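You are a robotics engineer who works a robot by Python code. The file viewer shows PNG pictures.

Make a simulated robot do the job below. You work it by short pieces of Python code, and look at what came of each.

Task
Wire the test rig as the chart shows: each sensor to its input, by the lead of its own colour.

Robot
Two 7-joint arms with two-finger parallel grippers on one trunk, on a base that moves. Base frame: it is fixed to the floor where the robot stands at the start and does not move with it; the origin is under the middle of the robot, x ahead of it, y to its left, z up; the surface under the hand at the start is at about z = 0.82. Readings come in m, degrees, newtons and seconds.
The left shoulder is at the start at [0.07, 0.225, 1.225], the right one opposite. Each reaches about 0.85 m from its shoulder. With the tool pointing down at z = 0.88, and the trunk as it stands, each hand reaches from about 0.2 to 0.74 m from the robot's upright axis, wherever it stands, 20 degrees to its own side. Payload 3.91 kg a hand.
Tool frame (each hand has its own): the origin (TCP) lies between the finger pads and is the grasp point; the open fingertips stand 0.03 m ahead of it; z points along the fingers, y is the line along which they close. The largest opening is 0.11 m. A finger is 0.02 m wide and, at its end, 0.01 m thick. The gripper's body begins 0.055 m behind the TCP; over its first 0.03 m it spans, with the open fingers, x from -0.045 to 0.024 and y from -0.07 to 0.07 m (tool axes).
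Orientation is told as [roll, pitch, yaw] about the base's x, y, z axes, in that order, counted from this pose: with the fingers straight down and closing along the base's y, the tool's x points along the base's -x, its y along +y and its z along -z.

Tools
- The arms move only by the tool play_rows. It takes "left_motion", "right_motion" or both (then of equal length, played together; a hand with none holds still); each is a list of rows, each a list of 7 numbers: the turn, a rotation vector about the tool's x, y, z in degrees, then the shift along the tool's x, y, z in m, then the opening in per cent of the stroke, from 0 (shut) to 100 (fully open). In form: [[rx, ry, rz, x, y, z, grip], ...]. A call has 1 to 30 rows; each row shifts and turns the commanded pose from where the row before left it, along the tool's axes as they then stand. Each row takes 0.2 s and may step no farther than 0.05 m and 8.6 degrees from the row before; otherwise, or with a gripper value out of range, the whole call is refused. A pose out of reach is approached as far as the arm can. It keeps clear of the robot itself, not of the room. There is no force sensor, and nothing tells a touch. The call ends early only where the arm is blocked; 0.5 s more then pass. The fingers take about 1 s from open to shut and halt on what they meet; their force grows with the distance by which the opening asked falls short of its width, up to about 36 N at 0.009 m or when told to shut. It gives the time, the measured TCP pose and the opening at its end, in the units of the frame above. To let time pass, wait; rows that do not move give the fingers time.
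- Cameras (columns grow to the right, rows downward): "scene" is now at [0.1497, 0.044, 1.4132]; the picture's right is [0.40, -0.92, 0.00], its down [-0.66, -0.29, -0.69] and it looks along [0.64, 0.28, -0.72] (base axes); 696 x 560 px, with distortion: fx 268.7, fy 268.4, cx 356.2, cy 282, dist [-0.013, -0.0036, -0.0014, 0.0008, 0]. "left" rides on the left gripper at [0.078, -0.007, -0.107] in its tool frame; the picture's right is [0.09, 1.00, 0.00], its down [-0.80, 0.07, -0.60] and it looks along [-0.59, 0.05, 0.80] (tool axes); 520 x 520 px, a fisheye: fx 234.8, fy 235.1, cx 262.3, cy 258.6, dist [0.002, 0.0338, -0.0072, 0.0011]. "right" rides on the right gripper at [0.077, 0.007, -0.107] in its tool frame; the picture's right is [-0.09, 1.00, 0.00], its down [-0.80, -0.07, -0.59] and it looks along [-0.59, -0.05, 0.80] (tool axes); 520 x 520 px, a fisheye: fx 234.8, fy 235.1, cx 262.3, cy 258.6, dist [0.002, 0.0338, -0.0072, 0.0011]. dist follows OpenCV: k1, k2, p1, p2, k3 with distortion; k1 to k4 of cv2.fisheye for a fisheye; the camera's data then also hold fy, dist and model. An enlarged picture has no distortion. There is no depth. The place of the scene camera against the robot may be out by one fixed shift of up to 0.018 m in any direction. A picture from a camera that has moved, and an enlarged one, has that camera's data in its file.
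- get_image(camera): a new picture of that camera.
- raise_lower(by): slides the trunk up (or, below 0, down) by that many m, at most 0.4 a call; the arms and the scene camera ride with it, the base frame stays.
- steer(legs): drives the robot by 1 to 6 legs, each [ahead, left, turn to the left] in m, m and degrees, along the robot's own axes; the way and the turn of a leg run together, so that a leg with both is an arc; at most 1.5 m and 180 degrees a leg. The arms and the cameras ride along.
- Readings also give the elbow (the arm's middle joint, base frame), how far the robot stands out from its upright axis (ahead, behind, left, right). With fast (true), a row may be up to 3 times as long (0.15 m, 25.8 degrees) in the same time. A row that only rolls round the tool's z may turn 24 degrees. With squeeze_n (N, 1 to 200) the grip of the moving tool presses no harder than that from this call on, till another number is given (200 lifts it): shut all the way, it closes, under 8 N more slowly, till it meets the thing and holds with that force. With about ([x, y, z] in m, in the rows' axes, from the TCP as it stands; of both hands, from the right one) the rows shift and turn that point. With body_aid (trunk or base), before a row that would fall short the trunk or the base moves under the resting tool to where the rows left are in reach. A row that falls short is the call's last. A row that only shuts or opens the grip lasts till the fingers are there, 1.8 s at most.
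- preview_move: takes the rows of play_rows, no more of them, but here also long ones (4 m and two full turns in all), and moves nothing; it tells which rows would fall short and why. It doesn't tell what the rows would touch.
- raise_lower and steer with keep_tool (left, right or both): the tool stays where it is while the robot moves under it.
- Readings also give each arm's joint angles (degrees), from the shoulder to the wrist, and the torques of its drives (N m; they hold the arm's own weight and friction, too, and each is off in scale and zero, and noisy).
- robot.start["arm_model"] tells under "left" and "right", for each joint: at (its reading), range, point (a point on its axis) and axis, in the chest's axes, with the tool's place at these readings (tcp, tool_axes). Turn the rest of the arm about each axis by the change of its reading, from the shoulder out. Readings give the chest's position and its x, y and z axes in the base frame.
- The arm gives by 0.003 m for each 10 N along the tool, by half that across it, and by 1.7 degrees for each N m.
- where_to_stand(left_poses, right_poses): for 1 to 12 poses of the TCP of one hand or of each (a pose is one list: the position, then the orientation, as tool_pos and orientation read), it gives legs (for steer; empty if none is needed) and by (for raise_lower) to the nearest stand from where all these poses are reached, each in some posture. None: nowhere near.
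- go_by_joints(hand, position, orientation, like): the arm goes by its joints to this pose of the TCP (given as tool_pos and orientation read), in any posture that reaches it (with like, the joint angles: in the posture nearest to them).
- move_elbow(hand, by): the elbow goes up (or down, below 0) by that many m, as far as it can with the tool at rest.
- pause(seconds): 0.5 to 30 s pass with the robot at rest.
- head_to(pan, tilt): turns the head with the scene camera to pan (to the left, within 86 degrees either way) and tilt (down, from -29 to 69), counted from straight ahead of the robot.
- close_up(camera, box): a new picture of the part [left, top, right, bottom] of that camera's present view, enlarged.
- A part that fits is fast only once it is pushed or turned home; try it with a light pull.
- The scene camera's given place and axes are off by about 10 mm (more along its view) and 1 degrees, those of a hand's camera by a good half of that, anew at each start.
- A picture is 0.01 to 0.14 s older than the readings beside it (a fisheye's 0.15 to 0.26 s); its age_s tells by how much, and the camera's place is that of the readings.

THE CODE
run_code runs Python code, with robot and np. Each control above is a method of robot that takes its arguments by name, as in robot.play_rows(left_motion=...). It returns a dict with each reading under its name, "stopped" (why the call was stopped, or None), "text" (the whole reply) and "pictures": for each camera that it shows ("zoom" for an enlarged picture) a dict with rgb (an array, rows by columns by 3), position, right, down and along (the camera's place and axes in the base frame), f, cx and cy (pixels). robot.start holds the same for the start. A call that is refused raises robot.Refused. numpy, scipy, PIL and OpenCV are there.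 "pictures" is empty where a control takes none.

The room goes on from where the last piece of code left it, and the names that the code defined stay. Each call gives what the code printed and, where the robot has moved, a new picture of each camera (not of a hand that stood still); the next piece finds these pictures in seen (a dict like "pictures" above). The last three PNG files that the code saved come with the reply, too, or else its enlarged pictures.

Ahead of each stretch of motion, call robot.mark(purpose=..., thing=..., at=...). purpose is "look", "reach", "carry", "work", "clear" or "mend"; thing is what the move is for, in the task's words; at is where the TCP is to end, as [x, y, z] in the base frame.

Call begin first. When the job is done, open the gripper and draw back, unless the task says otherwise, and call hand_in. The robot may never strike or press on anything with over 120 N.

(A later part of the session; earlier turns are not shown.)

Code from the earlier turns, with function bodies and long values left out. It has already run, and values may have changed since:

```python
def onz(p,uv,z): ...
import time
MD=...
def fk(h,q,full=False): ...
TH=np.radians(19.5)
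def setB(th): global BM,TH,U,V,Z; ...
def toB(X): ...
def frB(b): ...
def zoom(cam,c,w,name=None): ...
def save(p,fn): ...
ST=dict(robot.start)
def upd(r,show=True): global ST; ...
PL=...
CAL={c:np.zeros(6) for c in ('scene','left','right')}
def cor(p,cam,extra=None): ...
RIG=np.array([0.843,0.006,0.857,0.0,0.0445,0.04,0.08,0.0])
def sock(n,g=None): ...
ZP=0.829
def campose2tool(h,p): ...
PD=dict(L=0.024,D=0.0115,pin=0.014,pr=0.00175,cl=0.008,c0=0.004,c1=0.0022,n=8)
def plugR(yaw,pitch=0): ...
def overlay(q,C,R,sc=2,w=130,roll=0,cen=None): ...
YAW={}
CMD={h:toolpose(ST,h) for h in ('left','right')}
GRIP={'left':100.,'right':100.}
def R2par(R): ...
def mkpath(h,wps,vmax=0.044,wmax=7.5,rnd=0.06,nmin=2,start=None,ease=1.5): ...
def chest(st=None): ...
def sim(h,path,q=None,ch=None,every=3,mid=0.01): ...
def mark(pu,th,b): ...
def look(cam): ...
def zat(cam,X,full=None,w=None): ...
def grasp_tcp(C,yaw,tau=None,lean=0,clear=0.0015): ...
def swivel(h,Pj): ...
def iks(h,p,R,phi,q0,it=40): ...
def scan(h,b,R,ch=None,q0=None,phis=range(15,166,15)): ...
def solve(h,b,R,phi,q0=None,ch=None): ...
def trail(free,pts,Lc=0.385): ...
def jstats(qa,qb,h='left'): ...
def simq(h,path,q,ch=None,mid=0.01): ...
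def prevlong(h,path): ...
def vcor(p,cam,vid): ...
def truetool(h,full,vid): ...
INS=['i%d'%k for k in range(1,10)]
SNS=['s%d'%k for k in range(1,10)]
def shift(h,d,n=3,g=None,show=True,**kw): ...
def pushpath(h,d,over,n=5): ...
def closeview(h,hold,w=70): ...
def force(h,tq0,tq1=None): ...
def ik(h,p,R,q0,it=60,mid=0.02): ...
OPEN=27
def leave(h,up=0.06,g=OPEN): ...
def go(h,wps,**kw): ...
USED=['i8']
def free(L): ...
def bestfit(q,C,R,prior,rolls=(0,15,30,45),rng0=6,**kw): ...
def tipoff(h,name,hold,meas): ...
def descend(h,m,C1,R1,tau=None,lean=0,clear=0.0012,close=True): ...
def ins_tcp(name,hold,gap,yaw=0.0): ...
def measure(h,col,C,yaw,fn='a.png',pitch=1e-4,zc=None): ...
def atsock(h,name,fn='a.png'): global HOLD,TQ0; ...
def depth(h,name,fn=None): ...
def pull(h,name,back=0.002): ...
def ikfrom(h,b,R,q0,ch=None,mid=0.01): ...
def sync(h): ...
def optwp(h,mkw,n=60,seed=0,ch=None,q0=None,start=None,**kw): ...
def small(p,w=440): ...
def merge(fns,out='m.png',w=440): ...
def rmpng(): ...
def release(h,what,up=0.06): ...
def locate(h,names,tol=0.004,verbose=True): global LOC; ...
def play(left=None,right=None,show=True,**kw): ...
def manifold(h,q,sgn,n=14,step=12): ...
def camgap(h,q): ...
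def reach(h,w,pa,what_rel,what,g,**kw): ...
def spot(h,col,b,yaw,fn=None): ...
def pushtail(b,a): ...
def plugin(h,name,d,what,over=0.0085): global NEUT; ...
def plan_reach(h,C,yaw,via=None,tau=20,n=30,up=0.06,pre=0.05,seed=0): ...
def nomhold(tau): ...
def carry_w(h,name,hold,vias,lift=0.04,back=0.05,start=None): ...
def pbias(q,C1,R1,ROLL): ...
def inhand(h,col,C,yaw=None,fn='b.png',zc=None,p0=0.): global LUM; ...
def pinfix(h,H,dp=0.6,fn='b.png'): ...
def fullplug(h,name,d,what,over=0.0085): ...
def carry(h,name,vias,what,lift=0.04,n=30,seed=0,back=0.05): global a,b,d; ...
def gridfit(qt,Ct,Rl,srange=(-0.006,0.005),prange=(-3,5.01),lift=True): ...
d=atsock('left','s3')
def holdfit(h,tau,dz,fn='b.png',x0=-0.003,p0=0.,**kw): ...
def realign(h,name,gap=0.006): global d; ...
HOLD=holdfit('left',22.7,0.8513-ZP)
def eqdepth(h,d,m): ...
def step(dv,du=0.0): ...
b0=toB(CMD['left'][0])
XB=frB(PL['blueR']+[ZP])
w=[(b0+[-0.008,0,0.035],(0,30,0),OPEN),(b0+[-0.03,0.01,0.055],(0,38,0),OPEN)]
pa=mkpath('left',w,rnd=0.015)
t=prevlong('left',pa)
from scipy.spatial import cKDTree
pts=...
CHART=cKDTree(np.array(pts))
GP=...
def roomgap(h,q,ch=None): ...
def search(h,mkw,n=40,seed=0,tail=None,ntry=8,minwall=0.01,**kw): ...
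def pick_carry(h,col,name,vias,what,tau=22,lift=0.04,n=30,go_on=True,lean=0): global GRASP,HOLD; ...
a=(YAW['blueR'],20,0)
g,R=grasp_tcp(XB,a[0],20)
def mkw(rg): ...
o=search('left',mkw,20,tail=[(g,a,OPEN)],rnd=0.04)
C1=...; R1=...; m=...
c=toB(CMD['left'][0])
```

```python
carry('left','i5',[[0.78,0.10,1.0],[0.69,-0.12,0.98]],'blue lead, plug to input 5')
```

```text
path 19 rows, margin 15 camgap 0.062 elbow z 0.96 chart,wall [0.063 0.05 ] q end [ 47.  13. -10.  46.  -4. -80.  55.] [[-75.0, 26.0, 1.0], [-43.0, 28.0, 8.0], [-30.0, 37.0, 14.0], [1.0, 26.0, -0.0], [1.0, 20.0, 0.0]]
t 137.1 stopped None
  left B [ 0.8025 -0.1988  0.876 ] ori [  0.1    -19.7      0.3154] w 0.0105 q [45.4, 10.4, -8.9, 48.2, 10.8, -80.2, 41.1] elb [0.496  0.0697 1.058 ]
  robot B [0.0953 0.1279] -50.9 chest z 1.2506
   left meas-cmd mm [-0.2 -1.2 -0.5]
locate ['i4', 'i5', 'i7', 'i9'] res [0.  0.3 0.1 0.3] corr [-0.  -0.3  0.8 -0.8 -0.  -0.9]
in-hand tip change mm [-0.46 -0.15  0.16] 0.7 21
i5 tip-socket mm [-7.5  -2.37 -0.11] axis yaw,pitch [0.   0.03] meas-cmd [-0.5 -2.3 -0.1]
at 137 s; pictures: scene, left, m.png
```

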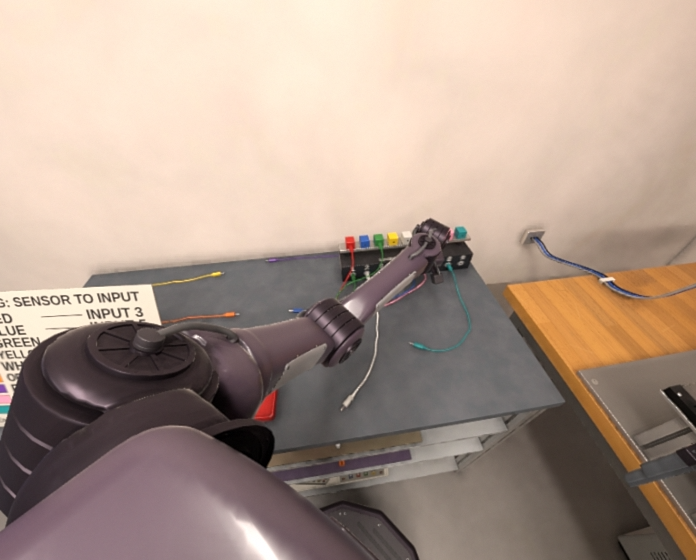

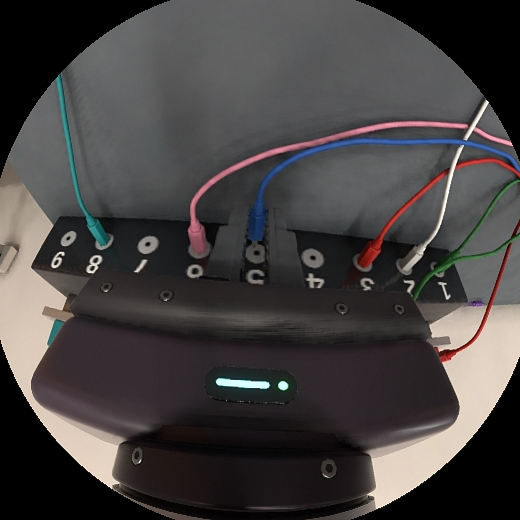

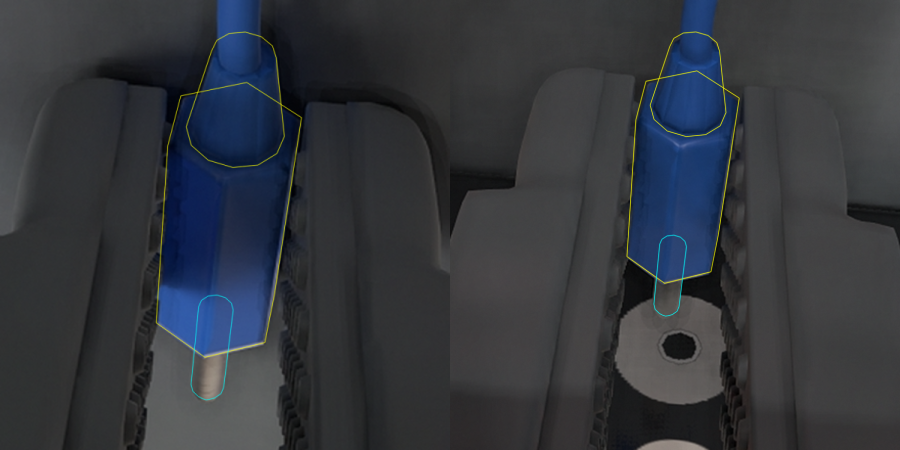

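```python
fullplug('left','i5',d,'blue plug into input 5')
```

```text
i5 tip-socket mm [1.73 0.26 0.27] axis yaw,pitch [-0.22 -0.18] meas-cmd [-4.2 -2.   0.3]
   F [3.3 1.5 0.9] n 4
DID NOT ENTER FREELY
CHECK i5 [47.2, 10.7, -7.8, 45.1, 9.8, -79.0, 40.5]
at 138 s; pictures: scene, left, m.png
```

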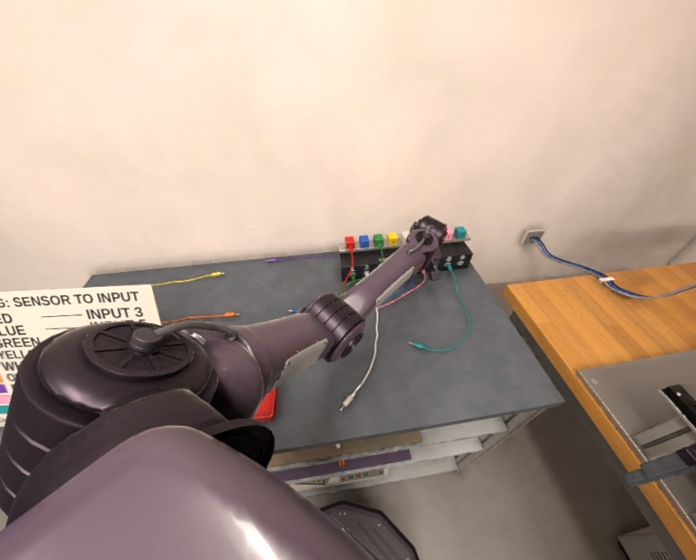

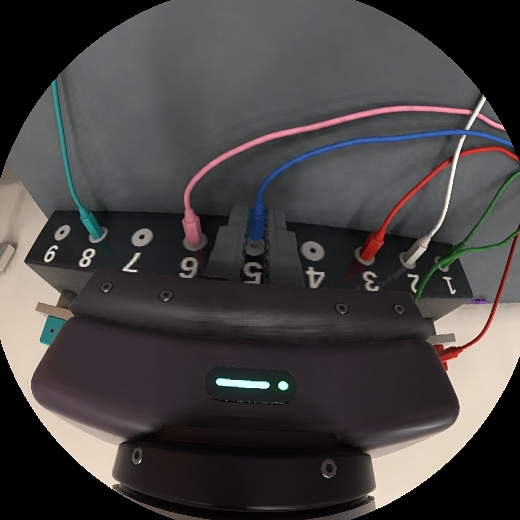

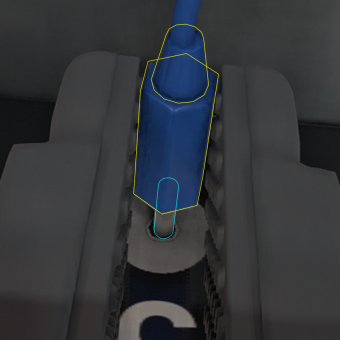

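```python
import inspect
def finish(h,name,over=0.0085):
    rmpng();p1,R=CMD[h];a_=plugR(RIG[3])[:,0]
    play(**{h:[(p1+(NEUT+a_*over-p1)*s,R,0.) for s in (0.3,0.6,0.85,1)]},show=False)
    d2,F,m_=depth(h,name,'b.png');ok=False
    if d2[0]>0.0133 and F[0]>13:
        d3,F,m_=pull(h,name,0.002)
        if d3[0]>0.0132: USED.append(name);ok=True
    print('SEATED' if ok else 'CHECK',name,ST[h+'_joint angles']);merge(['b.png','c.png'],w=400);return ok
finish('left','i5')
```

```text
i5 tip-socket mm [13.75 -0.01 -0.02] axis yaw,pitch [-0.2  -1.05] meas-cmd [-8.6 -2.4  0.6]
   F [18.5 -0.2 -0.6] n 4
i5 tip-socket mm [13.86 -0.   -0.06] axis yaw,pitch [-0.2  -0.32] meas-cmd [ 1.6 -2.2  0. ]
   F [2.2 3.8 2.1] n 4
SEATED i5 [49.2, 10.8, -7.2, 41.9, 9.1, -77.4, 40.1]
at 140 s; pictures: scene, left, m.png
```

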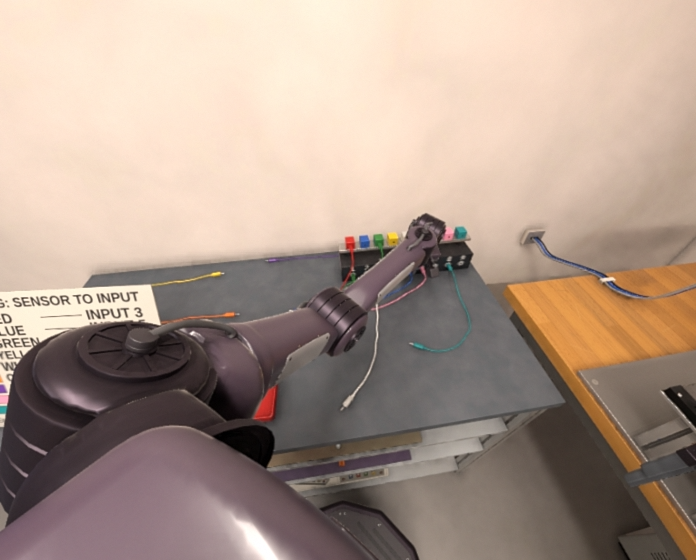

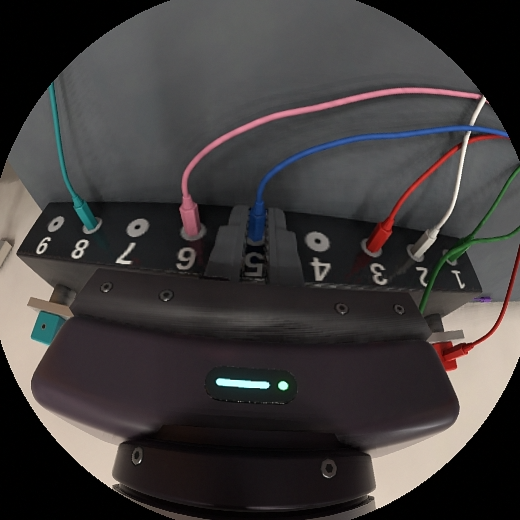

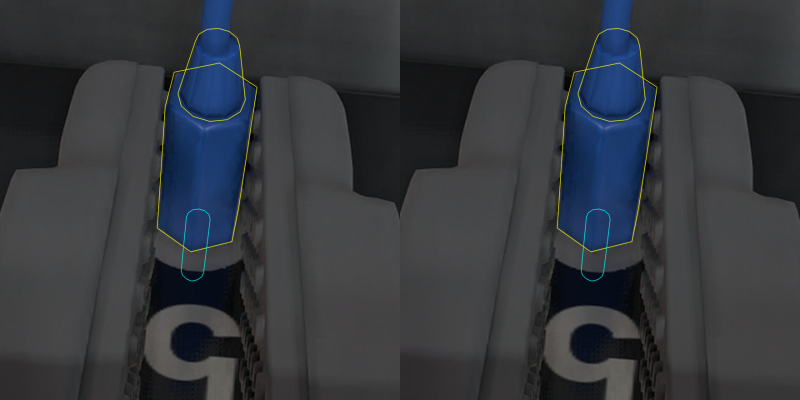

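```python
rmpng()
p=cor(look('scene'),'scene');print(toB(onz(p,(291,310),ZP)))
z=zoom('scene',(300,300),110);save(z,'a.png')
z=zoom('left',(490,130),110);save(z,'b.png')
merge(['a.png','b.png'],w=500)
```

```text
[0.7502 0.1776 0.8254]
at 140 s; pictures: m.png
```

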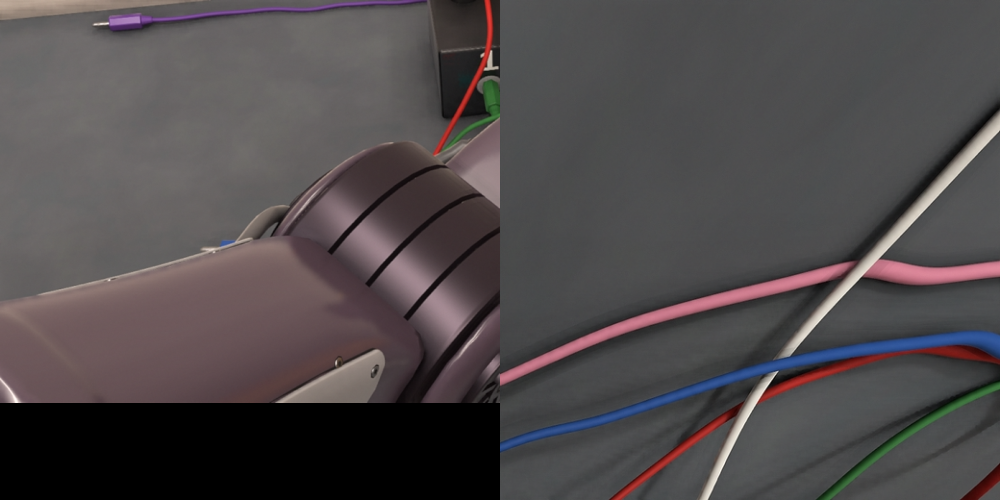

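```python
X=frB([0.752,0.168,ZP]);yaw=83
g,o=plan_reach('left',X,yaw,via=[0.72,0.0,0.98],tau=22,up=0.06)
print(g)
```

```text
NO PATH 0 [(np.float64(0.086), np.float64(0.98), 11, [0.073, 0.181]), (np.float64(0.043), np.float64(0.99), 11, [0.048, 0.183]), (np.float64(0.094), np.float64(0.98), 11, [0.086, 0.181]), (np.float64(0.059), np.float64(0.99), 11, [0.073, 0.183]), (np.float64(0.065), np.float64(0.98), 11, [0.076, 0.182])]
[0.7503 0.1544 0.8524]
at 140 s; pictures: none, as the robot has not moved
```

```python
print([j['range'] for j in robot.start['arm_model']['left']['joints']] if 'joints' in robot.start['arm_model']['left'] else robot.start['arm_model']['left'])
g,R=grasp_tcp(X,yaw,22)
scan('left',g,R)
```

```text
{'at': [-1.32, 145.33, -7.71, 87.15, -83.85, 55.66, 87.11], 'range': [[-66.0, 170.0], [-23.0, 147.0], [-147.0, 147.0], [2.0, 144.0], [-84.0, 84.0], [-115.0, 115.0], [-172.0, 172.0]], 'point': [[0.066, 0.1527, 0.0007], [0.066, 0.2227, 0.0008], [0.0675, 0.2738, 0.0749], [0.0907, 0.3951, 0.2459], [0.3718, 0.4458, 0.2469], [0.3689, 0.5078, 0.2048], [0.3692, 0.508, 0.1498]], 'axis': [[0.0, -1.0, -0.0019], [0.9998, 0.0, -0.0198], [-0.0163, -0.5673, -0.8233], [-0.1452, 0.8161, -0.5594], [0.033, -0.5611, -0.8271], [-0.9987, -0.0504, -0.0057], [-0.0055, -0.0028, 1.0]], 'slides': [False, False, False, False, False, False, False], 'tcp': [0.37, 0.5083, 0.0148], 'tool_axes': [[-1.0, 0.0, -0.0055], [0.0, 1.0, 0.0028], [0.0055, 0.0028, -1.0]]}
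  phi 15 [-65. 136.   6.  85. -48.  19. 257.] marg -85.0 j 7 elb [0.6  0.18 1.33] 
  phi 30 [-70. 126.  23.  82. -62.  10. 248.] marg -76.0 j 7 elb [0.61 0.22 1.3 ] 
  phi 45 [-82. 117.  46.  79. -74.  -0. 240.] marg -68.0 j 7 elb [0.61 0.25 1.26] 
  phi 60 [-103.  113.   78.   76.  -83.  -12.  235.] marg -63.0 j 7 elb [0.6  0.28 1.22] 
  phi 75 [-127.  114.  113.   73.  -92.  -25.  231.] marg -61.0 j 1 elb [0.59 0.29 1.18] 
  phi 90 [-143.  119.  141.   69. -100.  -38.  229.] marg -77.0 j 1 elb [0.58 0.29 1.14] 
  phi 105 [-150.  127.  161.   65. -109.  -51.  228.] marg -84.0 j 1 elb [0.56 0.27 1.1 ] 
  phi 120 [-151.  135.  175.   60. -121.  -65.  232.] marg -85.0 j 1 elb [0.55 0.25 1.07] 
  phi 135 [-146.  143.  185.   50. -140.  -80.  246.] marg -80.0 j 1 elb [0.55 0.21 1.06] 
  phi 150 [-139.  148.  184.   37. -170.  -90.  277.] marg -105.0 j 7 elb [0.55 0.17 1.07] 
  phi 165 [-139.  151.  182.   37. -192.  -89.  303.] marg -131.0 j 7 elb [0.55 0.16 1.07]
at 140 s; pictures: none, as the robot has not moved
```

```python
q0=np.array(ST['left_joint angles']);print(swivel('left',fk('left',q0,True)[2]))
for tau in (10,22,35):
    g,R=grasp_tcp(X,yaw,tau);print('tau',tau)
    scan('left',g,R,q0=[50,20,20,50,-10,-80,130],phis=range(180,14,-15))
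print('up');scan('left',g,R,q0=[50,20,20,50,-10,-80,130],phis=range(180,260,15))
```

```text
169.56679436822748
tau 10
  phi 180 [  13.   10.   48.   89.  -43. -109.  127.] marg 6.0 j 6 elb [0.42 0.19 0.97] 
  phi 165 [   4.   19.   28.   91.   18. -107.   87.] marg 8.0 j 6 elb [0.42 0.25 0.97] 
  phi 150 [   5.   32.    8.   83.   67. -114.   54.] marg 1.0 j 6 elb [0.47 0.28 1.  ] 
  phi 135 [   9.   43.   -9.   76.   91. -127.   41.] marg -12.0 j 6 elb [0.5  0.3  1.04] 
  phi 120 [  14.   52.  -26.   72.  103. -140.   38.] marg -25.0 j 6 elb [0.53 0.3  1.07] 
  phi 105 [  24.   59.  -47.   68.  112. -153.   38.] marg -38.0 j 6 elb [0.56 0.3  1.1 ] 
  phi 90 [  38.   63.  -72.   65.  120. -166.   41.] marg -51.0 j 6 elb [0.58 0.29 1.13] 
  phi 75 [  55.   63. -100.   61.  127. -178.   45.] marg -63.0 j 6 elb [0.59 0.28 1.16] 
  phi 60 [  69.   60. -125.   57.  135. -190.   51.] marg -75.0 j 6 elb [0.6  0.25 1.18] 
  phi 45 [  76.   55. -144.   54.  144. -201.   59.] marg -86.0 j 6 elb [0.61 0.23 1.19] 
  phi 30 [  80.   50. -159.   50.  153. -209.   68.] marg -94.0 j 6 elb [0.61 0.2  1.2 ] 
  phi 15 [  80.   44. -169.   46.  163. -216.   79.] marg -101.0 j 6 elb [0.61 0.17 1.2 ] 
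tau 22
  phi 180 [ 35.  23.  10.  51. 138. -79. -26.] marg -54.0 j 5 elb [0.52 0.15 1.04] 
  phi 165 [ 41.  29.   2.  37. 168. -89. -58.] marg -84.0 j 5 elb [0.55 0.16 1.07] 
  phi 150 [ 41.  32.   4.  37. 190. -90. -83.] marg -106.0 j 5 elb [0.55 0.17 1.07] 
  phi 135 [  33.   37.    5.   50.  220.  -80. -114.] marg -136.0 j 5 elb [0.55 0.21 1.06] 
  phi 120 [  29.   45.   -5.   60.  239.  -65. -128.] marg -155.0 j 5 elb [0.55 0.25 1.07] 
  phi 105 [  30.   53.  -19.   65.  251.  -51. -132.] marg -167.0 j 5 elb [0.56 0.27 1.1 ] 
  phi 90 [  37.   61.  -39.   69.  259.  -38. -131.] marg -175.0 j 5 elb [0.58 0.29 1.14] 
  phi 75 [  53.   66.  -67.   73.  268.  -25. -129.] marg -184.0 j 5 elb [0.59 0.29 1.18] 
  phi 60 [  77.   67. -102.   76.  277.  -12. -125.] marg -193.0 j 5 elb [0.6  0.28 1.22] 
  phi 45 [  98.   63. -134.   79.  286.   -0. -120.] marg -202.0 j 5 elb [0.61 0.25 1.26] 
  phi 30 [ 110.   54. -157.   82.  298.   10. -112.] marg -214.0 j 5 elb [0.61 0.22 1.3 ] 
  phi 15 [ 115.   44. -174.   85.  312.   19. -103.] marg -228.0 j 5 elb [0.6  0.18 1.33] 
tau 35
  phi 180 [ 36.  20.   1.  45. 128. -71.  -8.] marg -44.0 j 5 elb [0.51 0.13 1.04] 
  phi 165 [ 47.  27. -20.  24. 157. -93. -33.] marg -73.0 j 5 elb [0.53 0.14 1.05] FAIL
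  phi 150 [ 51.  30. -14.  19. 199. -94. -85.] marg -115.0 j 5 elb [0.57 0.12 1.12] FAIL
  phi 135 [  54.   25.  -23.   10.  162. -101.  -41.] marg -78.0 j 5 elb [0.56 0.1  1.12] FAIL
  phi 120 [  45.   33.  -13.   31.  213.  -87. -100.] marg -129.0 j 5 elb [0.56 0.18 1.08] FAIL
  phi 105 [ 52.  30. -14.  17. 203. -96. -88.] marg -119.0 j 5 elb [0.56 0.13 1.1 ] 
  phi 90 [ 53.  30. -14.  13. 201. -98. -87.] marg -117.0 j 5 elb [0.57 0.13 1.11] 
  phi 75 [ 54.  29. -14.  11. 200. -99. -86.] marg -116.0 j 5 elb [0.57 0.12 1.11] 
  phi 60 [  55.   29.  -14.    9.  200. -100.  -86.] marg -116.0 j 5 elb [0.57 0.12 1.12] 
  phi 45 [  56.   29.  -14.    8.  200. -102.  -86.] marg -116.0 j 5 elb [0.57 0.12 1.12] FAIL
  phi 30 [  57.   29.  -14.    8.  200. -103.  -86.] marg -116.0 j 5 elb [0.57 0.12 1.12] FAIL
  phi 15 [  58.   29.  -14.    8.  200. -104.  -85.] marg -116.0 j 5 elb [0.57 0.11 1.13] FAIL
up
  phi 180 [ 36.  20.   1.  45. 128. -71.  -8.] marg -44.0 j 5 elb [0.51 0.13 1.04] 
  phi 195 [ 35.  12.  17.  54. 115. -55.  -1.] marg -31.0 j 5 elb [0.48 0.11 1.02] 
  phi 210 [ 38.   5.  31.  59. 106. -40.  -0.] marg -22.0 j 5 elb [0.46 0.08 1.03] 
  phi 225 [ 42.  -1.  45.  63.  98. -26.  -1.] marg -14.0 j 5 elb [0.45 0.05 1.04] 
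  phi 240 [ 49.  -7.  59.  67.  90. -12.  -4.] marg -6.0 j 5 elb [0.45 0.02 1.06] 
  phi 255 [ 57. -10.  74.  70.  81.   1.  -9.] marg 3.0 j 5 elb [ 0.45 -0.01  1.09]
at 140 s; pictures: none, as the robot has not moved
```

```python
print({k:v for k,v in ST.items() if k not in('pictures','text') and ('chest' in k or 'trunk' in k or 'robot' in k or 'height' in k)})
c0,Rc0=chest()
def feas(b,R,ch,q0s=([30,20,20,60,0,-75,100],[30,20,20,60,50,-60,60]),phis=range(140,261,10),h='left'):
    c,Rc=ch;lo,hi=MD[h]['rng'].T;out=[]
    for ph in phis:
        for q0 in q0s:
            q,e,Pj=iks(h,Rc.T@(frB(b)-c),Rc.T@R,ph,np.array(q0,float))
            mg=np.minimum(q-lo,hi-q).min()
            if e<1e-3 and mg>3: out.append((ph,q.round().astype(int).tolist(),round(mg),round(camgap(h,q),3),toB(c+Rc@Pj[3]).round(2).tolist()));break
    return out
for dv,du,dz in [(0,0,0),(0,0,0.06),(0,0,0.12),(-0.1,0,0),(-0.1,0,0.06),(0,-0.08,0),(0,-0.08,0.06)]:
    g,R=grasp_tcp(X,yaw,20);print('dv,du,dz',dv,du,dz)
    for x in feas(g,R,(c0+frB([du,dv,dz]),Rc0)): print('   ',x)
```

```text
{'trunk travel left (down, up)': [-0.745, 0.195], 'robot x, y, heading': [0.0433, 0.1536, -29.8], 'chest position': [0.0486, 0.1472, 1.2503], 'chest axes': [[0.8669, -0.4985, -0.0049], [0.4985, 0.8669, 0.0002], [0.0041, -0.0026, 1.0]]}
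dv,du,dz 0 0 0
    (150, [3, 30, 11, 88, 34, -110, 85], 5, np.float64(0.12), [0.45, 0.28, 0.99])
    (160, [4, 21, 25, 90, -5, -108, 110], 7, np.float64(0.141), [0.43, 0.26, 0.98])
    (260, [63, -8, 82, 78, 80, -9, -21], 4, np.float64(0.162), [0.47, -0.01, 1.11])
dv,du,dz 0 0 0.06
    (160, [4, 20, 27, 81, -23, -100, 127], 15, np.float64(0.158), [0.42, 0.25, 1.03])
    (250, [52, -5, 75, 67, 79, -19, -9], 5, np.float64(0.152), [0.46, 0.02, 1.13])
    (260, [58, -6, 84, 69, 74, -11, -13], 10, np.float64(0.16), [0.47, 0.0, 1.15])
dv,du,dz 0 0 0.12
    (150, [7, 25, 22, 66, -44, -88, 150], 22, np.float64(0.174), [0.45, 0.25, 1.11])
    (160, [6, 20, 14, 69, 28, -90, 88], 25, np.float64(0.137), [0.43, 0.24, 1.09])
    (170, [14, 17, 12, 61, 60, -85, 57], 24, np.float64(0.112), [0.44, 0.2, 1.1])
    (180, [19, 14, 16, 56, 71, -79, 43], 13, np.float64(0.106), [0.44, 0.17, 1.1])
    (190, [23, 11, 23, 54, 76, -72, 34], 8, np.float64(0.107), [0.45, 0.15, 1.11])
    (200, [26, 8, 31, 53, 78, -64, 27], 6, np.float64(0.112), [0.45, 0.13, 1.11])
    (210, [30, 6, 39, 52, 79, -55, 22], 5, np.float64(0.119), [0.45, 0.11, 1.12])
    (220, [34, 3, 48, 53, 78, -47, 17], 6, np.float64(0.127), [0.45, 0.09, 1.13])
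    (230, [38, 1, 57, 53, 77, -38, 12], 7, np.float64(0.135), [0.45, 0.07, 1.14])
    (240, [43, -1, 66, 55, 75, -29, 7], 9, np.float64(0.143), [0.46, 0.06, 1.15])
    (250, [47, -2, 76, 56, 72, -21, 2], 12, np.float64(0.151), [0.46, 0.04, 1.17])
    (260, [53, -2, 86, 58, 68, -12, -4], 16, np.float64(0.159), [0.47, 0.03, 1.19])
dv,du,dz -0.1 0 0
    (140, [-6, 37, 14, 86, 66, -112, 52], 3, np.float64(0.086), [0.45, 0.23, 1.01])
    (150, [-7, 28, 27, 92, 33, -106, 73], 9, np.float64(0.112), [0.42, 0.21, 0.99])
    (160, [-4, 20, 40, 93, -10, -105, 102], 10, np.float64(0.138), [0.4, 0.18, 0.97])
    (260, [63, 0, 89, 83, 75, -11, -35], 9, np.float64(0.161), [0.5, -0.09, 1.11])
dv,du,dz -0.1 0 0.06
    (240, [45, 2, 76, 72, 79, -28, -18], 5, np.float64(0.145), [0.47, -0.04, 1.1])
    (250, [52, 1, 85, 74, 74, -20, -22], 10, np.float64(0.152), [0.48, -0.06, 1.13])
    (260, [58, 1, 93, 76, 69, -13, -27], 15, np.float64(0.159), [0.49, -0.07, 1.15])
dv,du,dz 0 -0.08 0
    (160, [18, 28, 24, 69, -14, -102, 114], 13, np.float64(0.149), [0.41, 0.23, 1.01])
dv,du,dz 0 -0.08 0.06
    (140, [27, 36, 15, 45, -60, -86, 161], 11, np.float64(0.177), [0.45, 0.23, 1.11])
    (150, [22, 32, 21, 53, -43, -90, 143], 25, np.float64(0.171), [0.43, 0.23, 1.09])
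    (160, [19, 27, 16, 59, 14, -92, 94], 23, np.float64(0.14), [0.41, 0.22, 1.07])
    (170, [26, 25, 10, 50, 51, -89, 61], 26, np.float64(0.113), [0.42, 0.19, 1.08])
    (180, [31, 24, 12, 44, 63, -84, 47], 21, np.float64(0.105), [0.43, 0.16, 1.09])
    (190, [36, 22, 16, 39, 70, -78, 39], 14, np.float64(0.104), [0.43, 0.15, 1.1])
    (200, [39, 20, 21, 36, 74, -71, 33], 10, np.float64(0.106), [0.44, 0.13, 1.11])
    (210, [42, 19, 28, 34, 76, -64, 28], 8, np.float64(0.111), [0.44, 0.12, 1.11])
    (220, [45, 18, 35, 32, 77, -57, 24], 7, np.float64(0.118), [0.45, 0.11, 1.12])
    (230, [48, 17, 42, 32, 78, -48, 19], 6, np.float64(0.125), [0.45, 0.1, 1.13])
    (240, [51, 16, 51, 31, 78, -40, 15], 6, np.float64(0.134), [0.45, 0.09, 1.14])
    (250, [54, 16, 60, 32, 78, -30, 11], 6, np.float64(0.143), [0.46, 0.09, 1.15])
    (260, [57, 15, 70, 33, 77, -20, 6], 7, np.float64(0.152), [0.46, 0.08, 1.16])
at 140 s; pictures: none, as the robot has not moved
```

```python
for dz in (0.10,0.13):
    ch=(c0+frB([0,0,dz]),Rc0)
    g,R=grasp_tcp(X,yaw,22);print('dz',dz)
    for x in feas(g,R,ch,phis=range(140,221,20)): print('   ',x)
    b_,R_=ins_tcp('s2',nomhold(22),0.007);print(' s2')
    for x in feas(b_,R_,ch,q0s=([45,10,0,60,10,-75,40],),phis=range(140,221,20)): print('   ',x)
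    g_=g;q_=np.array(ST['left_joint angles'])
    st=(CMD['left'][0]+[0,0,dz],CMD['left'][1])
    pa=mkpath('left',[([0.74,0.0,0.98],(40,28,0),27),(g+[0,0,0.07],(yaw,24,0),27),(g,(yaw,22,0),27)],start=st)
    qq=sim('left',pa,q_,ch,every=2)
```

```text
dz 0.1
    (160, [11, 22, 5, 66, 58, -92, 64], 23, np.float64(0.113), [0.45, 0.23, 1.08])
 s2
    (140, [35, 32, -5, 59, -50, -71, 92], 34, np.float64(0.151), [0.54, 0.18, 1.15])
    (160, [28, 22, 6, 66, -16, -79, 54], 36, np.float64(0.115), [0.49, 0.17, 1.12])
    (180, [32, 12, 8, 63, 36, -76, 2], 35, np.float64(0.088), [0.47, 0.12, 1.11])
    (200, [40, 4, 19, 56, 57, -65, -26], 27, np.float64(0.105), [0.46, 0.07, 1.13])
    (220, [47, -2, 34, 53, 64, -52, -42], 20, np.float64(0.126), [0.46, 0.03, 1.16])
1 [ 0.809 -0.164  0.977] [ 42.  13.  -9.  53.  14. -82.  43.] elb [0.49 0.09 1.14] 0.0
3 [ 0.78  -0.095  0.978] [ 29.  20. -14.  72.  26. -92.  51.] elb [0.49 0.15 1.11] 0.0
5 [ 0.753 -0.027  0.978] [  20.   29.  -18.   84.   35. -101.   60.] elb [0.49 0.21 1.11] 0.0
7 [0.743 0.032 0.967] [  14.   34.  -16.   88.   39. -106.   69.] elb [0.49 0.25 1.11] 0.0
9 [0.746 0.084 0.949] [   9.   34.   -9.   86.   41. -107.   75.] elb [0.48 0.27 1.11] 0.0
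11 [0.749 0.135 0.923] [   6.   31.   -1.   82.   43. -106.   79.] elb [0.46 0.27 1.1 ] 0.0
13 [0.75  0.154 0.862] [  7.  24.   6.  71.  44. -95.  77.] elb [0.44 0.24 1.08] 0.0
14 [0.75  0.154 0.852] [  8.  22.   7.  70.  43. -93.  77.] elb [0.44 0.24 1.08] 0.0
dz 0.13
    (140, [11, 30, 14, 59, -57, -84, 167], 5, np.float64(0.179), [0.48, 0.25, 1.13])
    (160, [8, 20, 11, 65, 34, -88, 85], 27, np.float64(0.135), [0.43, 0.23, 1.11])
    (180, [19, 14, 15, 54, 69, -77, 47], 15, np.float64(0.111), [0.44, 0.17, 1.11])
    (200, [26, 9, 29, 50, 76, -62, 32], 8, np.float64(0.116), [0.45, 0.13, 1.12])
    (220, [34, 4, 46, 49, 77, -45, 21], 7, np.float64(0.129), [0.45, 0.09, 1.14])
 s2
    (140, [33, 31, -7, 57, -41, -68, 86], 43, np.float64(0.148), [0.53, 0.18, 1.17])
    (160, [28, 21, 4, 62, -11, -75, 51], 40, np.float64(0.116), [0.49, 0.16, 1.14])
    (180, [31, 11, 10, 60, 29, -72, 8], 34, np.float64(0.094), [0.47, 0.12, 1.14])
    (200, [38, 4, 20, 54, 50, -63, -19], 27, np.float64(0.107), [0.46, 0.07, 1.16])
    (220, [46, -2, 35, 50, 58, -50, -37], 21, np.float64(0.127), [0.46, 0.04, 1.18])
1 [ 0.809 -0.164  1.002] [ 41.  13.  -9.  53.  14. -82.  43.] elb [0.49 0.09 1.17] 0.0
3 [ 0.78  -0.095  0.993] [ 28.  19. -13.  70.  26. -90.  51.] elb [0.48 0.15 1.14] 0.0
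5 [ 0.753 -0.027  0.983] [ 19.  27. -18.  81.  36. -97.  60.] elb [0.48 0.21 1.13] 0.0
7 [0.743 0.032 0.967] [  13.   31.  -16.   84.   42. -101.   67.] elb [0.48 0.24 1.13] 0.0
9 [0.746 0.084 0.949] [  10.   31.  -10.   81.   45. -103.   71.] elb [0.47 0.26 1.13] 0.0
11 [0.749 0.135 0.923] [   7.   29.   -2.   76.   49. -101.   74.] elb [0.46 0.26 1.12] 0.0
13 [0.75  0.154 0.862] [ 10.  20.   8.  64.  47. -89.  73.] elb [0.44 0.22 1.11] 0.0
14 [0.75  0.154 0.852] [ 11.  19.  10.  62.  46. -86.  73.] elb [0.44 0.22 1.11] 0.0
at 140 s; pictures: none, as the robot has not moved
```

```python
release('left','blue plug in input 5',up=0.12)
r=upd(robot.raise_lower(by=0.12));sync('left');sync('right');print(GRIP)
def plan_from_air(h,C,yaw,vias,tau=22,n=30,pre=0.05,seed=0,op=None,**kw):
    op=OPEN if op is None else op
    g,R=grasp_tcp(C,yaw,tau);a=(yaw,tau,0);a0=R2par(CMD[h][1])
    def mkw(rg):
        w=[]
        for i,v in enumerate(vias):
            f=(i+1)/(len(vias)+1);w.append((np.array(v)+rg.uniform(-.02,.02,3)*[1,1,0.3],(a0[0]+(yaw-a0[0])*np.clip(f+rg.uniform(-.15,.15),0,1),rg.uniform(20,38),rg.uniform(-14,14)),op))
        return w+[(g+[0,0,pre+0.025],(yaw+0.05*(a0[0]-yaw),tau+rg.uniform(0,5),rg.uniform(-8,8)),op),(g+[0,0,pre],a,op)]
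    return g,search(h,mkw,n,seed,tail=[(g,a,op)],rnd=[0.08]*len(vias)+[0.015],**kw)
g,o=plan_from_air('left',X,yaw,[[0.735,-0.01,0.99]])
if o:
    mark('reach','blue lead, free plug',g);play(left=o[1])
```

```text
t 143.8 stopped None
  left B [ 0.823  -0.197   0.9969] ori [  0.     -19.7      0.6154] w 0.0295 q [48.8, 11.0, -7.8, 42.3, 8.8, -77.5, 41.4] elb [0.5021 0.0633 1.1935]
  robot B [0.0953 0.1279] -50.9 chest z 1.3705
{'left': 27, 'right': 100.0}
path 15 rows, margin 15 camgap 0.105 elbow z 1.1 chart,wall [0.115 0.184] q end [   7.   26.    4.   74.   51. -100.   72.] [[35.0, 36.0, -12.0], [79.0, 24.0, -6.0], [83, 22, 0]]
t 147.3 stopped None
  left B [0.75   0.1561 0.9027] ori [ -0.1    -22.      83.0154] w 0.0295 q [6.4, 26.9, 3.1, 74.7, 52.9, -100.5, 71.0] elb [0.4512 0.2604 1.1045]
  robot B [0.0953 0.1279] -50.9 chest z 1.3697
   left meas-cmd mm [-0.3  1.8  0.3]
at 147 s; pictures: scene, right, left
```

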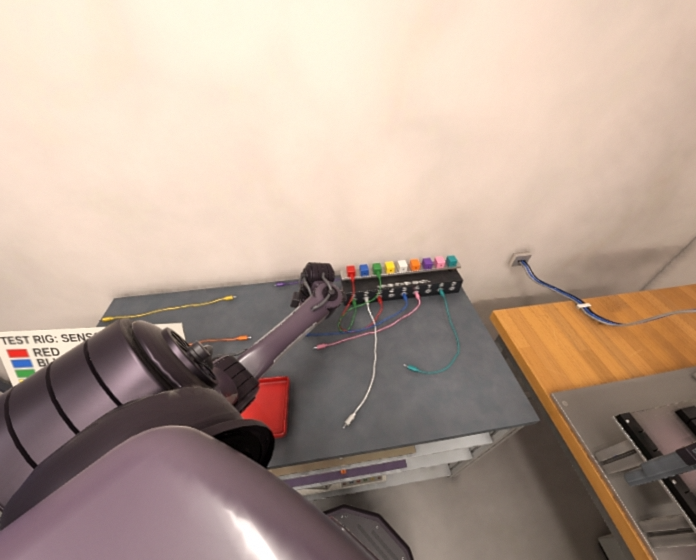

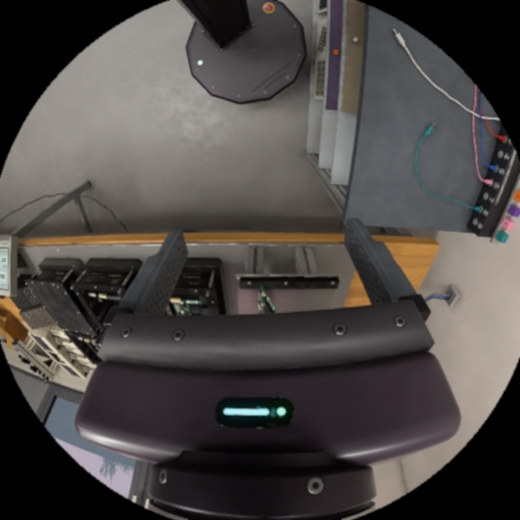

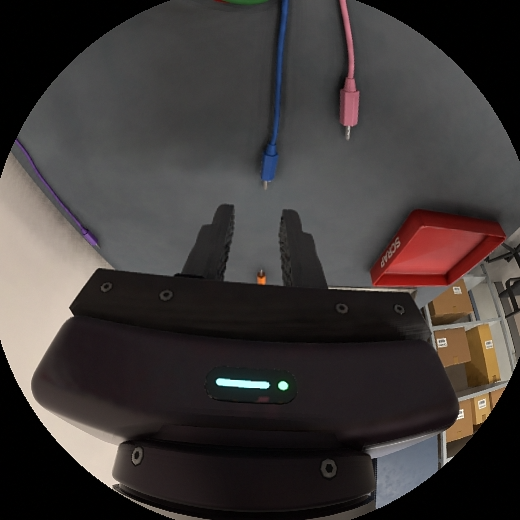

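```python
rmpng();time.sleep(0.6);LUM=False
m,C1,R1,ROLL,q=measure('left','blue',X,yaw);merge(['a.png'],w=400)
```

```text
locate [] res None corr [-0.  -0.  -0.   0.1  0.1 -0.3]
plug [0.7451 0.1585 0.8254] [81.7 -0. ] roll 50 med 0.28 200 34 | free z [0.7453 0.1612 0.8216] [81.6  1.6] 0.28
tool z true/read/cam/cmd [0.9025 0.9027 0.9022 0.9024]
at 147 s; pictures: m.png
```

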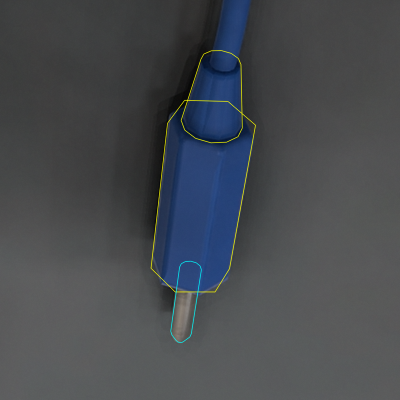

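```python
rmpng();pick_carry('left','blue','s2',None,'',tau=22,go_on=False)
```

```text
t 149.3 stopped None
  left B [0.7423 0.1451 0.8524] ori [  0.     -22.1     81.8154] w 0.0102 q [9.3, 20.1, 5.7, 66.2, 50.6, -89.9, 70.9] elb [0.4347 0.2273 1.0959]
  robot B [0.0953 0.1279] -50.9 chest z 1.3697
   left meas-cmd mm [-1.1  2.1  0.3]
locate [] res None corr [-0.  -0.  -0.  -0.2  0.7  0.8]
tool z true/read/cam/cmd [0.8522 0.8524 0.852  0.8521]
grid [(51, -0.2, 0.0, 12), (49, -0.4, 0.0, 8), (49, -0.6, 0.5, 12), (49, -0.6, 0.5, 8)]
hold centre [-0.0026 -0.0001  0.0299] pitch 0.2 roll 17 tip [-0.0264 -0.0001  0.0395] 0.53 17
at 149 s; pictures: scene, left, b.png
```

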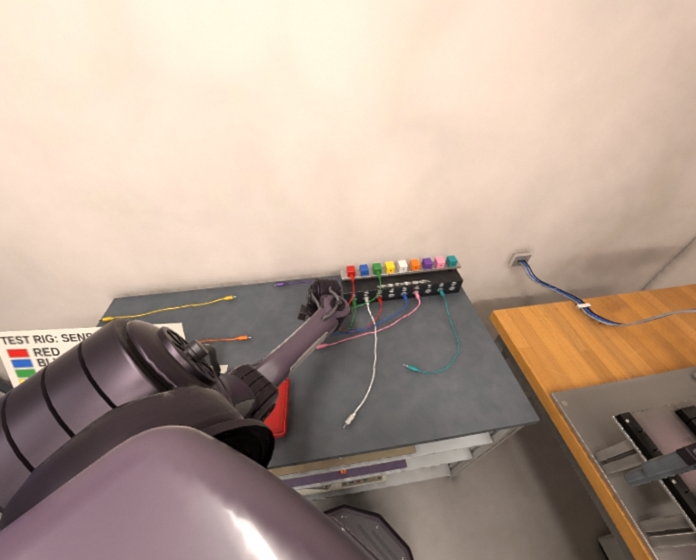

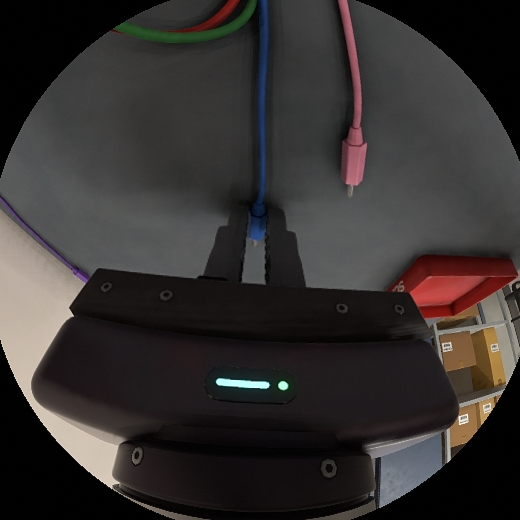

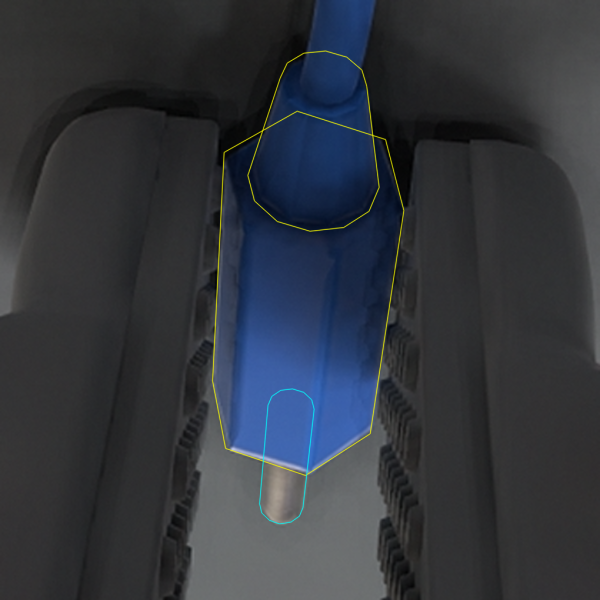

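```python
carry('left','s2',[[0.72,0.04,1.02]],'blue lead, free plug to the blue sensor')
```

```text
path 16 rows, margin 14 camgap 0.099 elbow z 1.09 chart,wall [0.105 0.133] q end [ 29.  16.   6.  63.  10. -76.  29.] [[82.0, 29.0, -3.0], [38.0, 37.0, -15.0], [0.0, 28.0, -8.0], [0.0, 22.0, -0.0]]
t 153.0 stopped None
  left B [ 0.8404 -0.06    0.9607] ori [ -0.3    -21.8     -0.0846] w 0.0102 q [27.0, 16.2, 7.5, 65.9, 10.4, -77.5, 27.8] elb [0.4737 0.1504 1.1243]
  robot B [0.0953 0.1279] -50.9 chest z 1.3685
   left meas-cmd mm [-1.2  2.4  2.6]
locate ['i4', 'i7', 's2', 's4', 's5', 's6', 's7'] res [0.3 0.4 0.1 0.2 0.1 0.1 0.2] corr [ 0.   0.6  0.2 -0.9 -0.2 -0. ]
in-hand tip change mm [-0.34  0.05  0.14] 0.79 21
s2 tip-socket mm [-7.73  1.37  0.52] axis yaw,pitch [-0.24 -0.27] meas-cmd [-0.6  1.8  0.7]
at 153 s; pictures: scene, left, m.png
```

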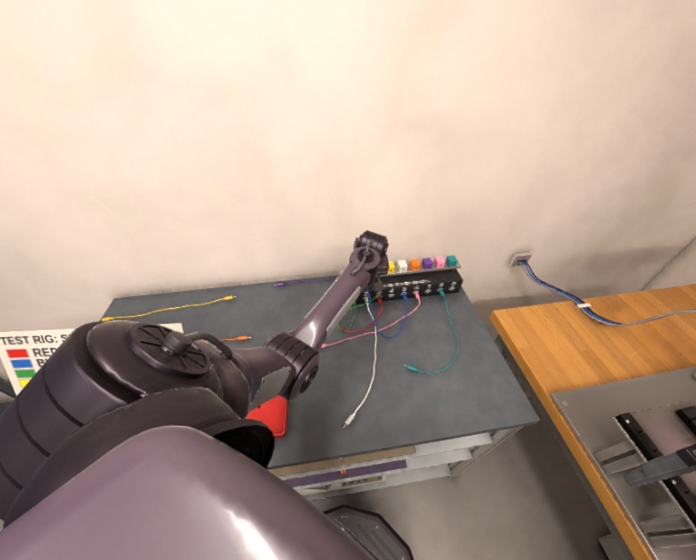

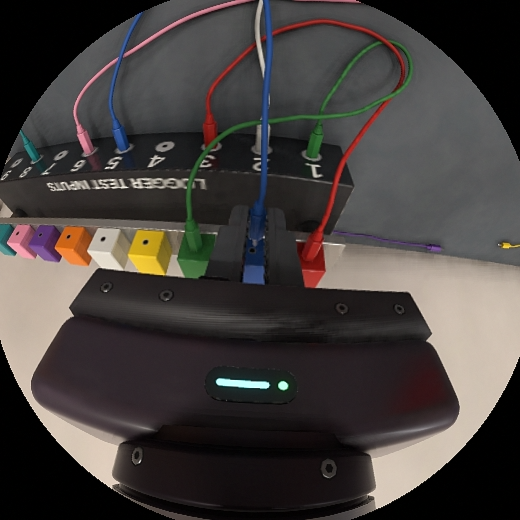

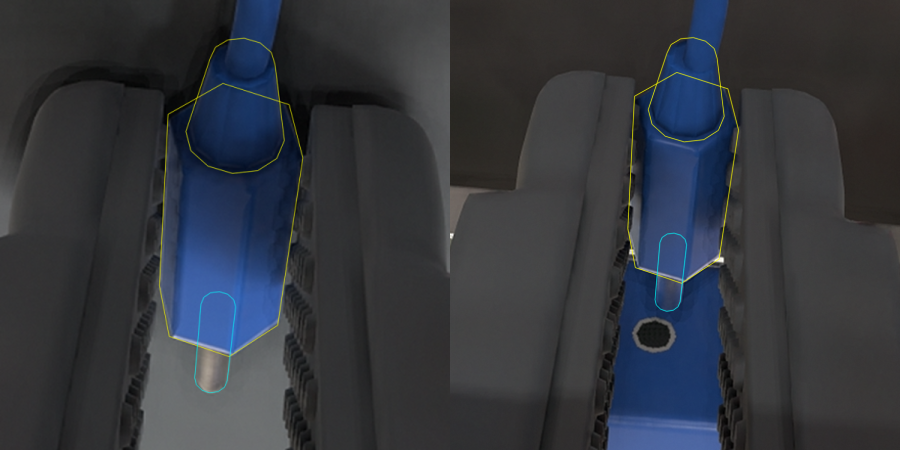

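```python
def fullplug(h,name,d,what,over=0.0085):
    global NEUT
    rmpng();p,R=CMD[h];a_=plugR(RIG[3])[:,0];lat=frB([0,-d[1],-d[2]]);gap=-d[0]
    NEUT=p+lat+a_*(gap+0.0139)
    mark('work',what,toB(NEUT))
    ss=(gap*0.25,gap*0.55,gap*0.9,gap+0.002,gap+0.0055) if np.linalg.norm(lat)>0.002 else (gap*0.3,gap*0.7,gap+0.002,gap+0.0055)
    play(**{h:[(p+lat+a_*s,R,0.) for s in ss]},show=False)
    d1,F,m_=depth(h,name,'a.png')
    if d1[0]<0.0014 or F[0]>8: print('DID NOT ENTER FREELY');merge(['a.png'],w=400);return False
    return finish(h,name,over)
fullplug('left','s2',d,'blue plug into the blue sensor')
```

```text
s2 tip-socket mm [ 2.94 -0.21  0.82] axis yaw,pitch [-0.15 -0.42] meas-cmd [-3.1  1.4  1.6]
   F [ 3.1 -0.9 -0.7] n 6
s2 tip-socket mm [14.16 -0.4  -0.77] axis yaw,pitch [-0.14 -1.01] meas-cmd [-8.5  1.   0.4]
   F [14.  -3.1 -1. ] n 6
s2 tip-socket mm [13.62 -0.06 -0.34] axis yaw,pitch [ 0.04 -0.17] meas-cmd [1.1 1.4 0.3]
   F [ 0.4 -2.2 -0.2] n 5
SEATED s2 [31.5, 17.1, 7.5, 58.9, 9.6, -74.9, 27.6]
at 156 s; pictures: scene, left, m.png
```

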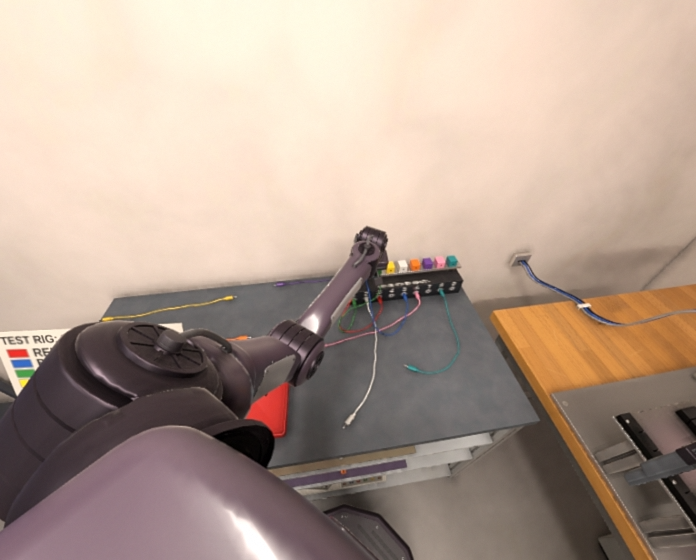

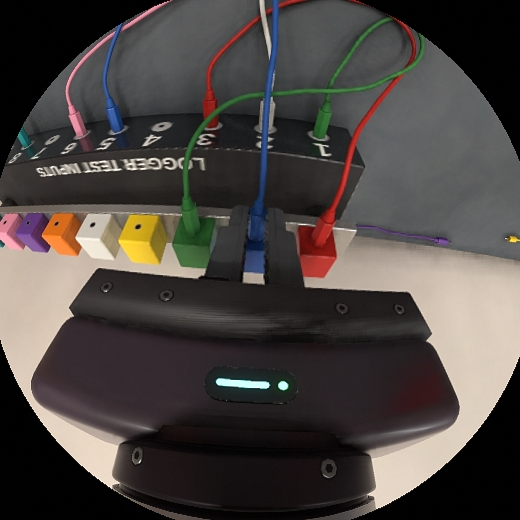

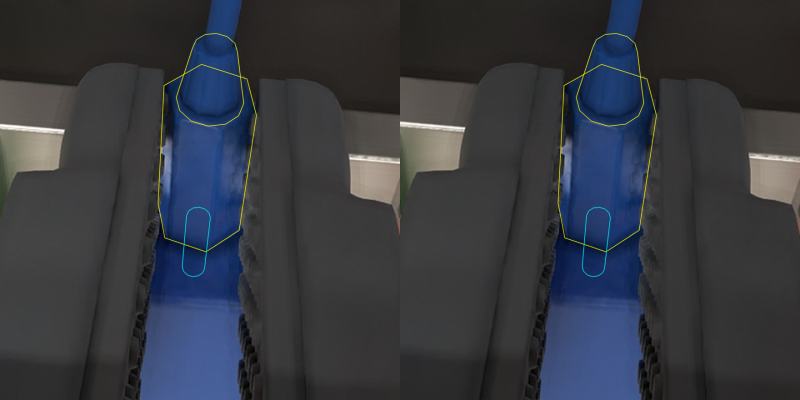

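```python
rmpng()
m=locate('left',free(INS)+free(SNS))
Xa,ya=spot('left','purple',[0.986,0.248],90,'a.png')
Xb,yb=spot('scene','purple',[0.986,0.248],90,'b.png')
z=zoom('left',(400,240),130);save(z,'c.png')
merge(['a.png','b.png','c.png'],w=420)
print(GP.shape,GP.min(0),GP.max(0))
for z0 in np.unique(GP[:,2].round(3)):
    s=GP[abs(GP[:,2]-z0)<0.0006];print(z0,s[:,0].min().round(3),s[:,0].max().round(3),s[:,1].min().round(3),s[:,1].max().round(3))
```

```text
locate ['i4', 's4', 's5', 's6', 's7'] res [0.7 0.7 0.3 0.3 0.4] corr [ 0.6  0.6  0.3  0.1 -0.1 -0.7]
purple [0.9854 0.2466 0.8254] 91.0 0.37
purple [0.9864 0.2475 0.8254] 90.2 0.23
(24, 3) [-0.045 -0.06  -0.125] [0.1  0.06 0.03]
-0.125 0.1 0.1 -0.025 0.015
-0.12 -0.045 -0.045 -0.03 0.03
-0.1 -0.024 0.1 -0.06 0.06
-0.06 -0.045 -0.045 -0.03 0.03
-0.055 -0.024 0.024 -0.06 0.06
0.03 -0.01 0.01 -0.025 0.025
at 156 s; pictures: m.png
```

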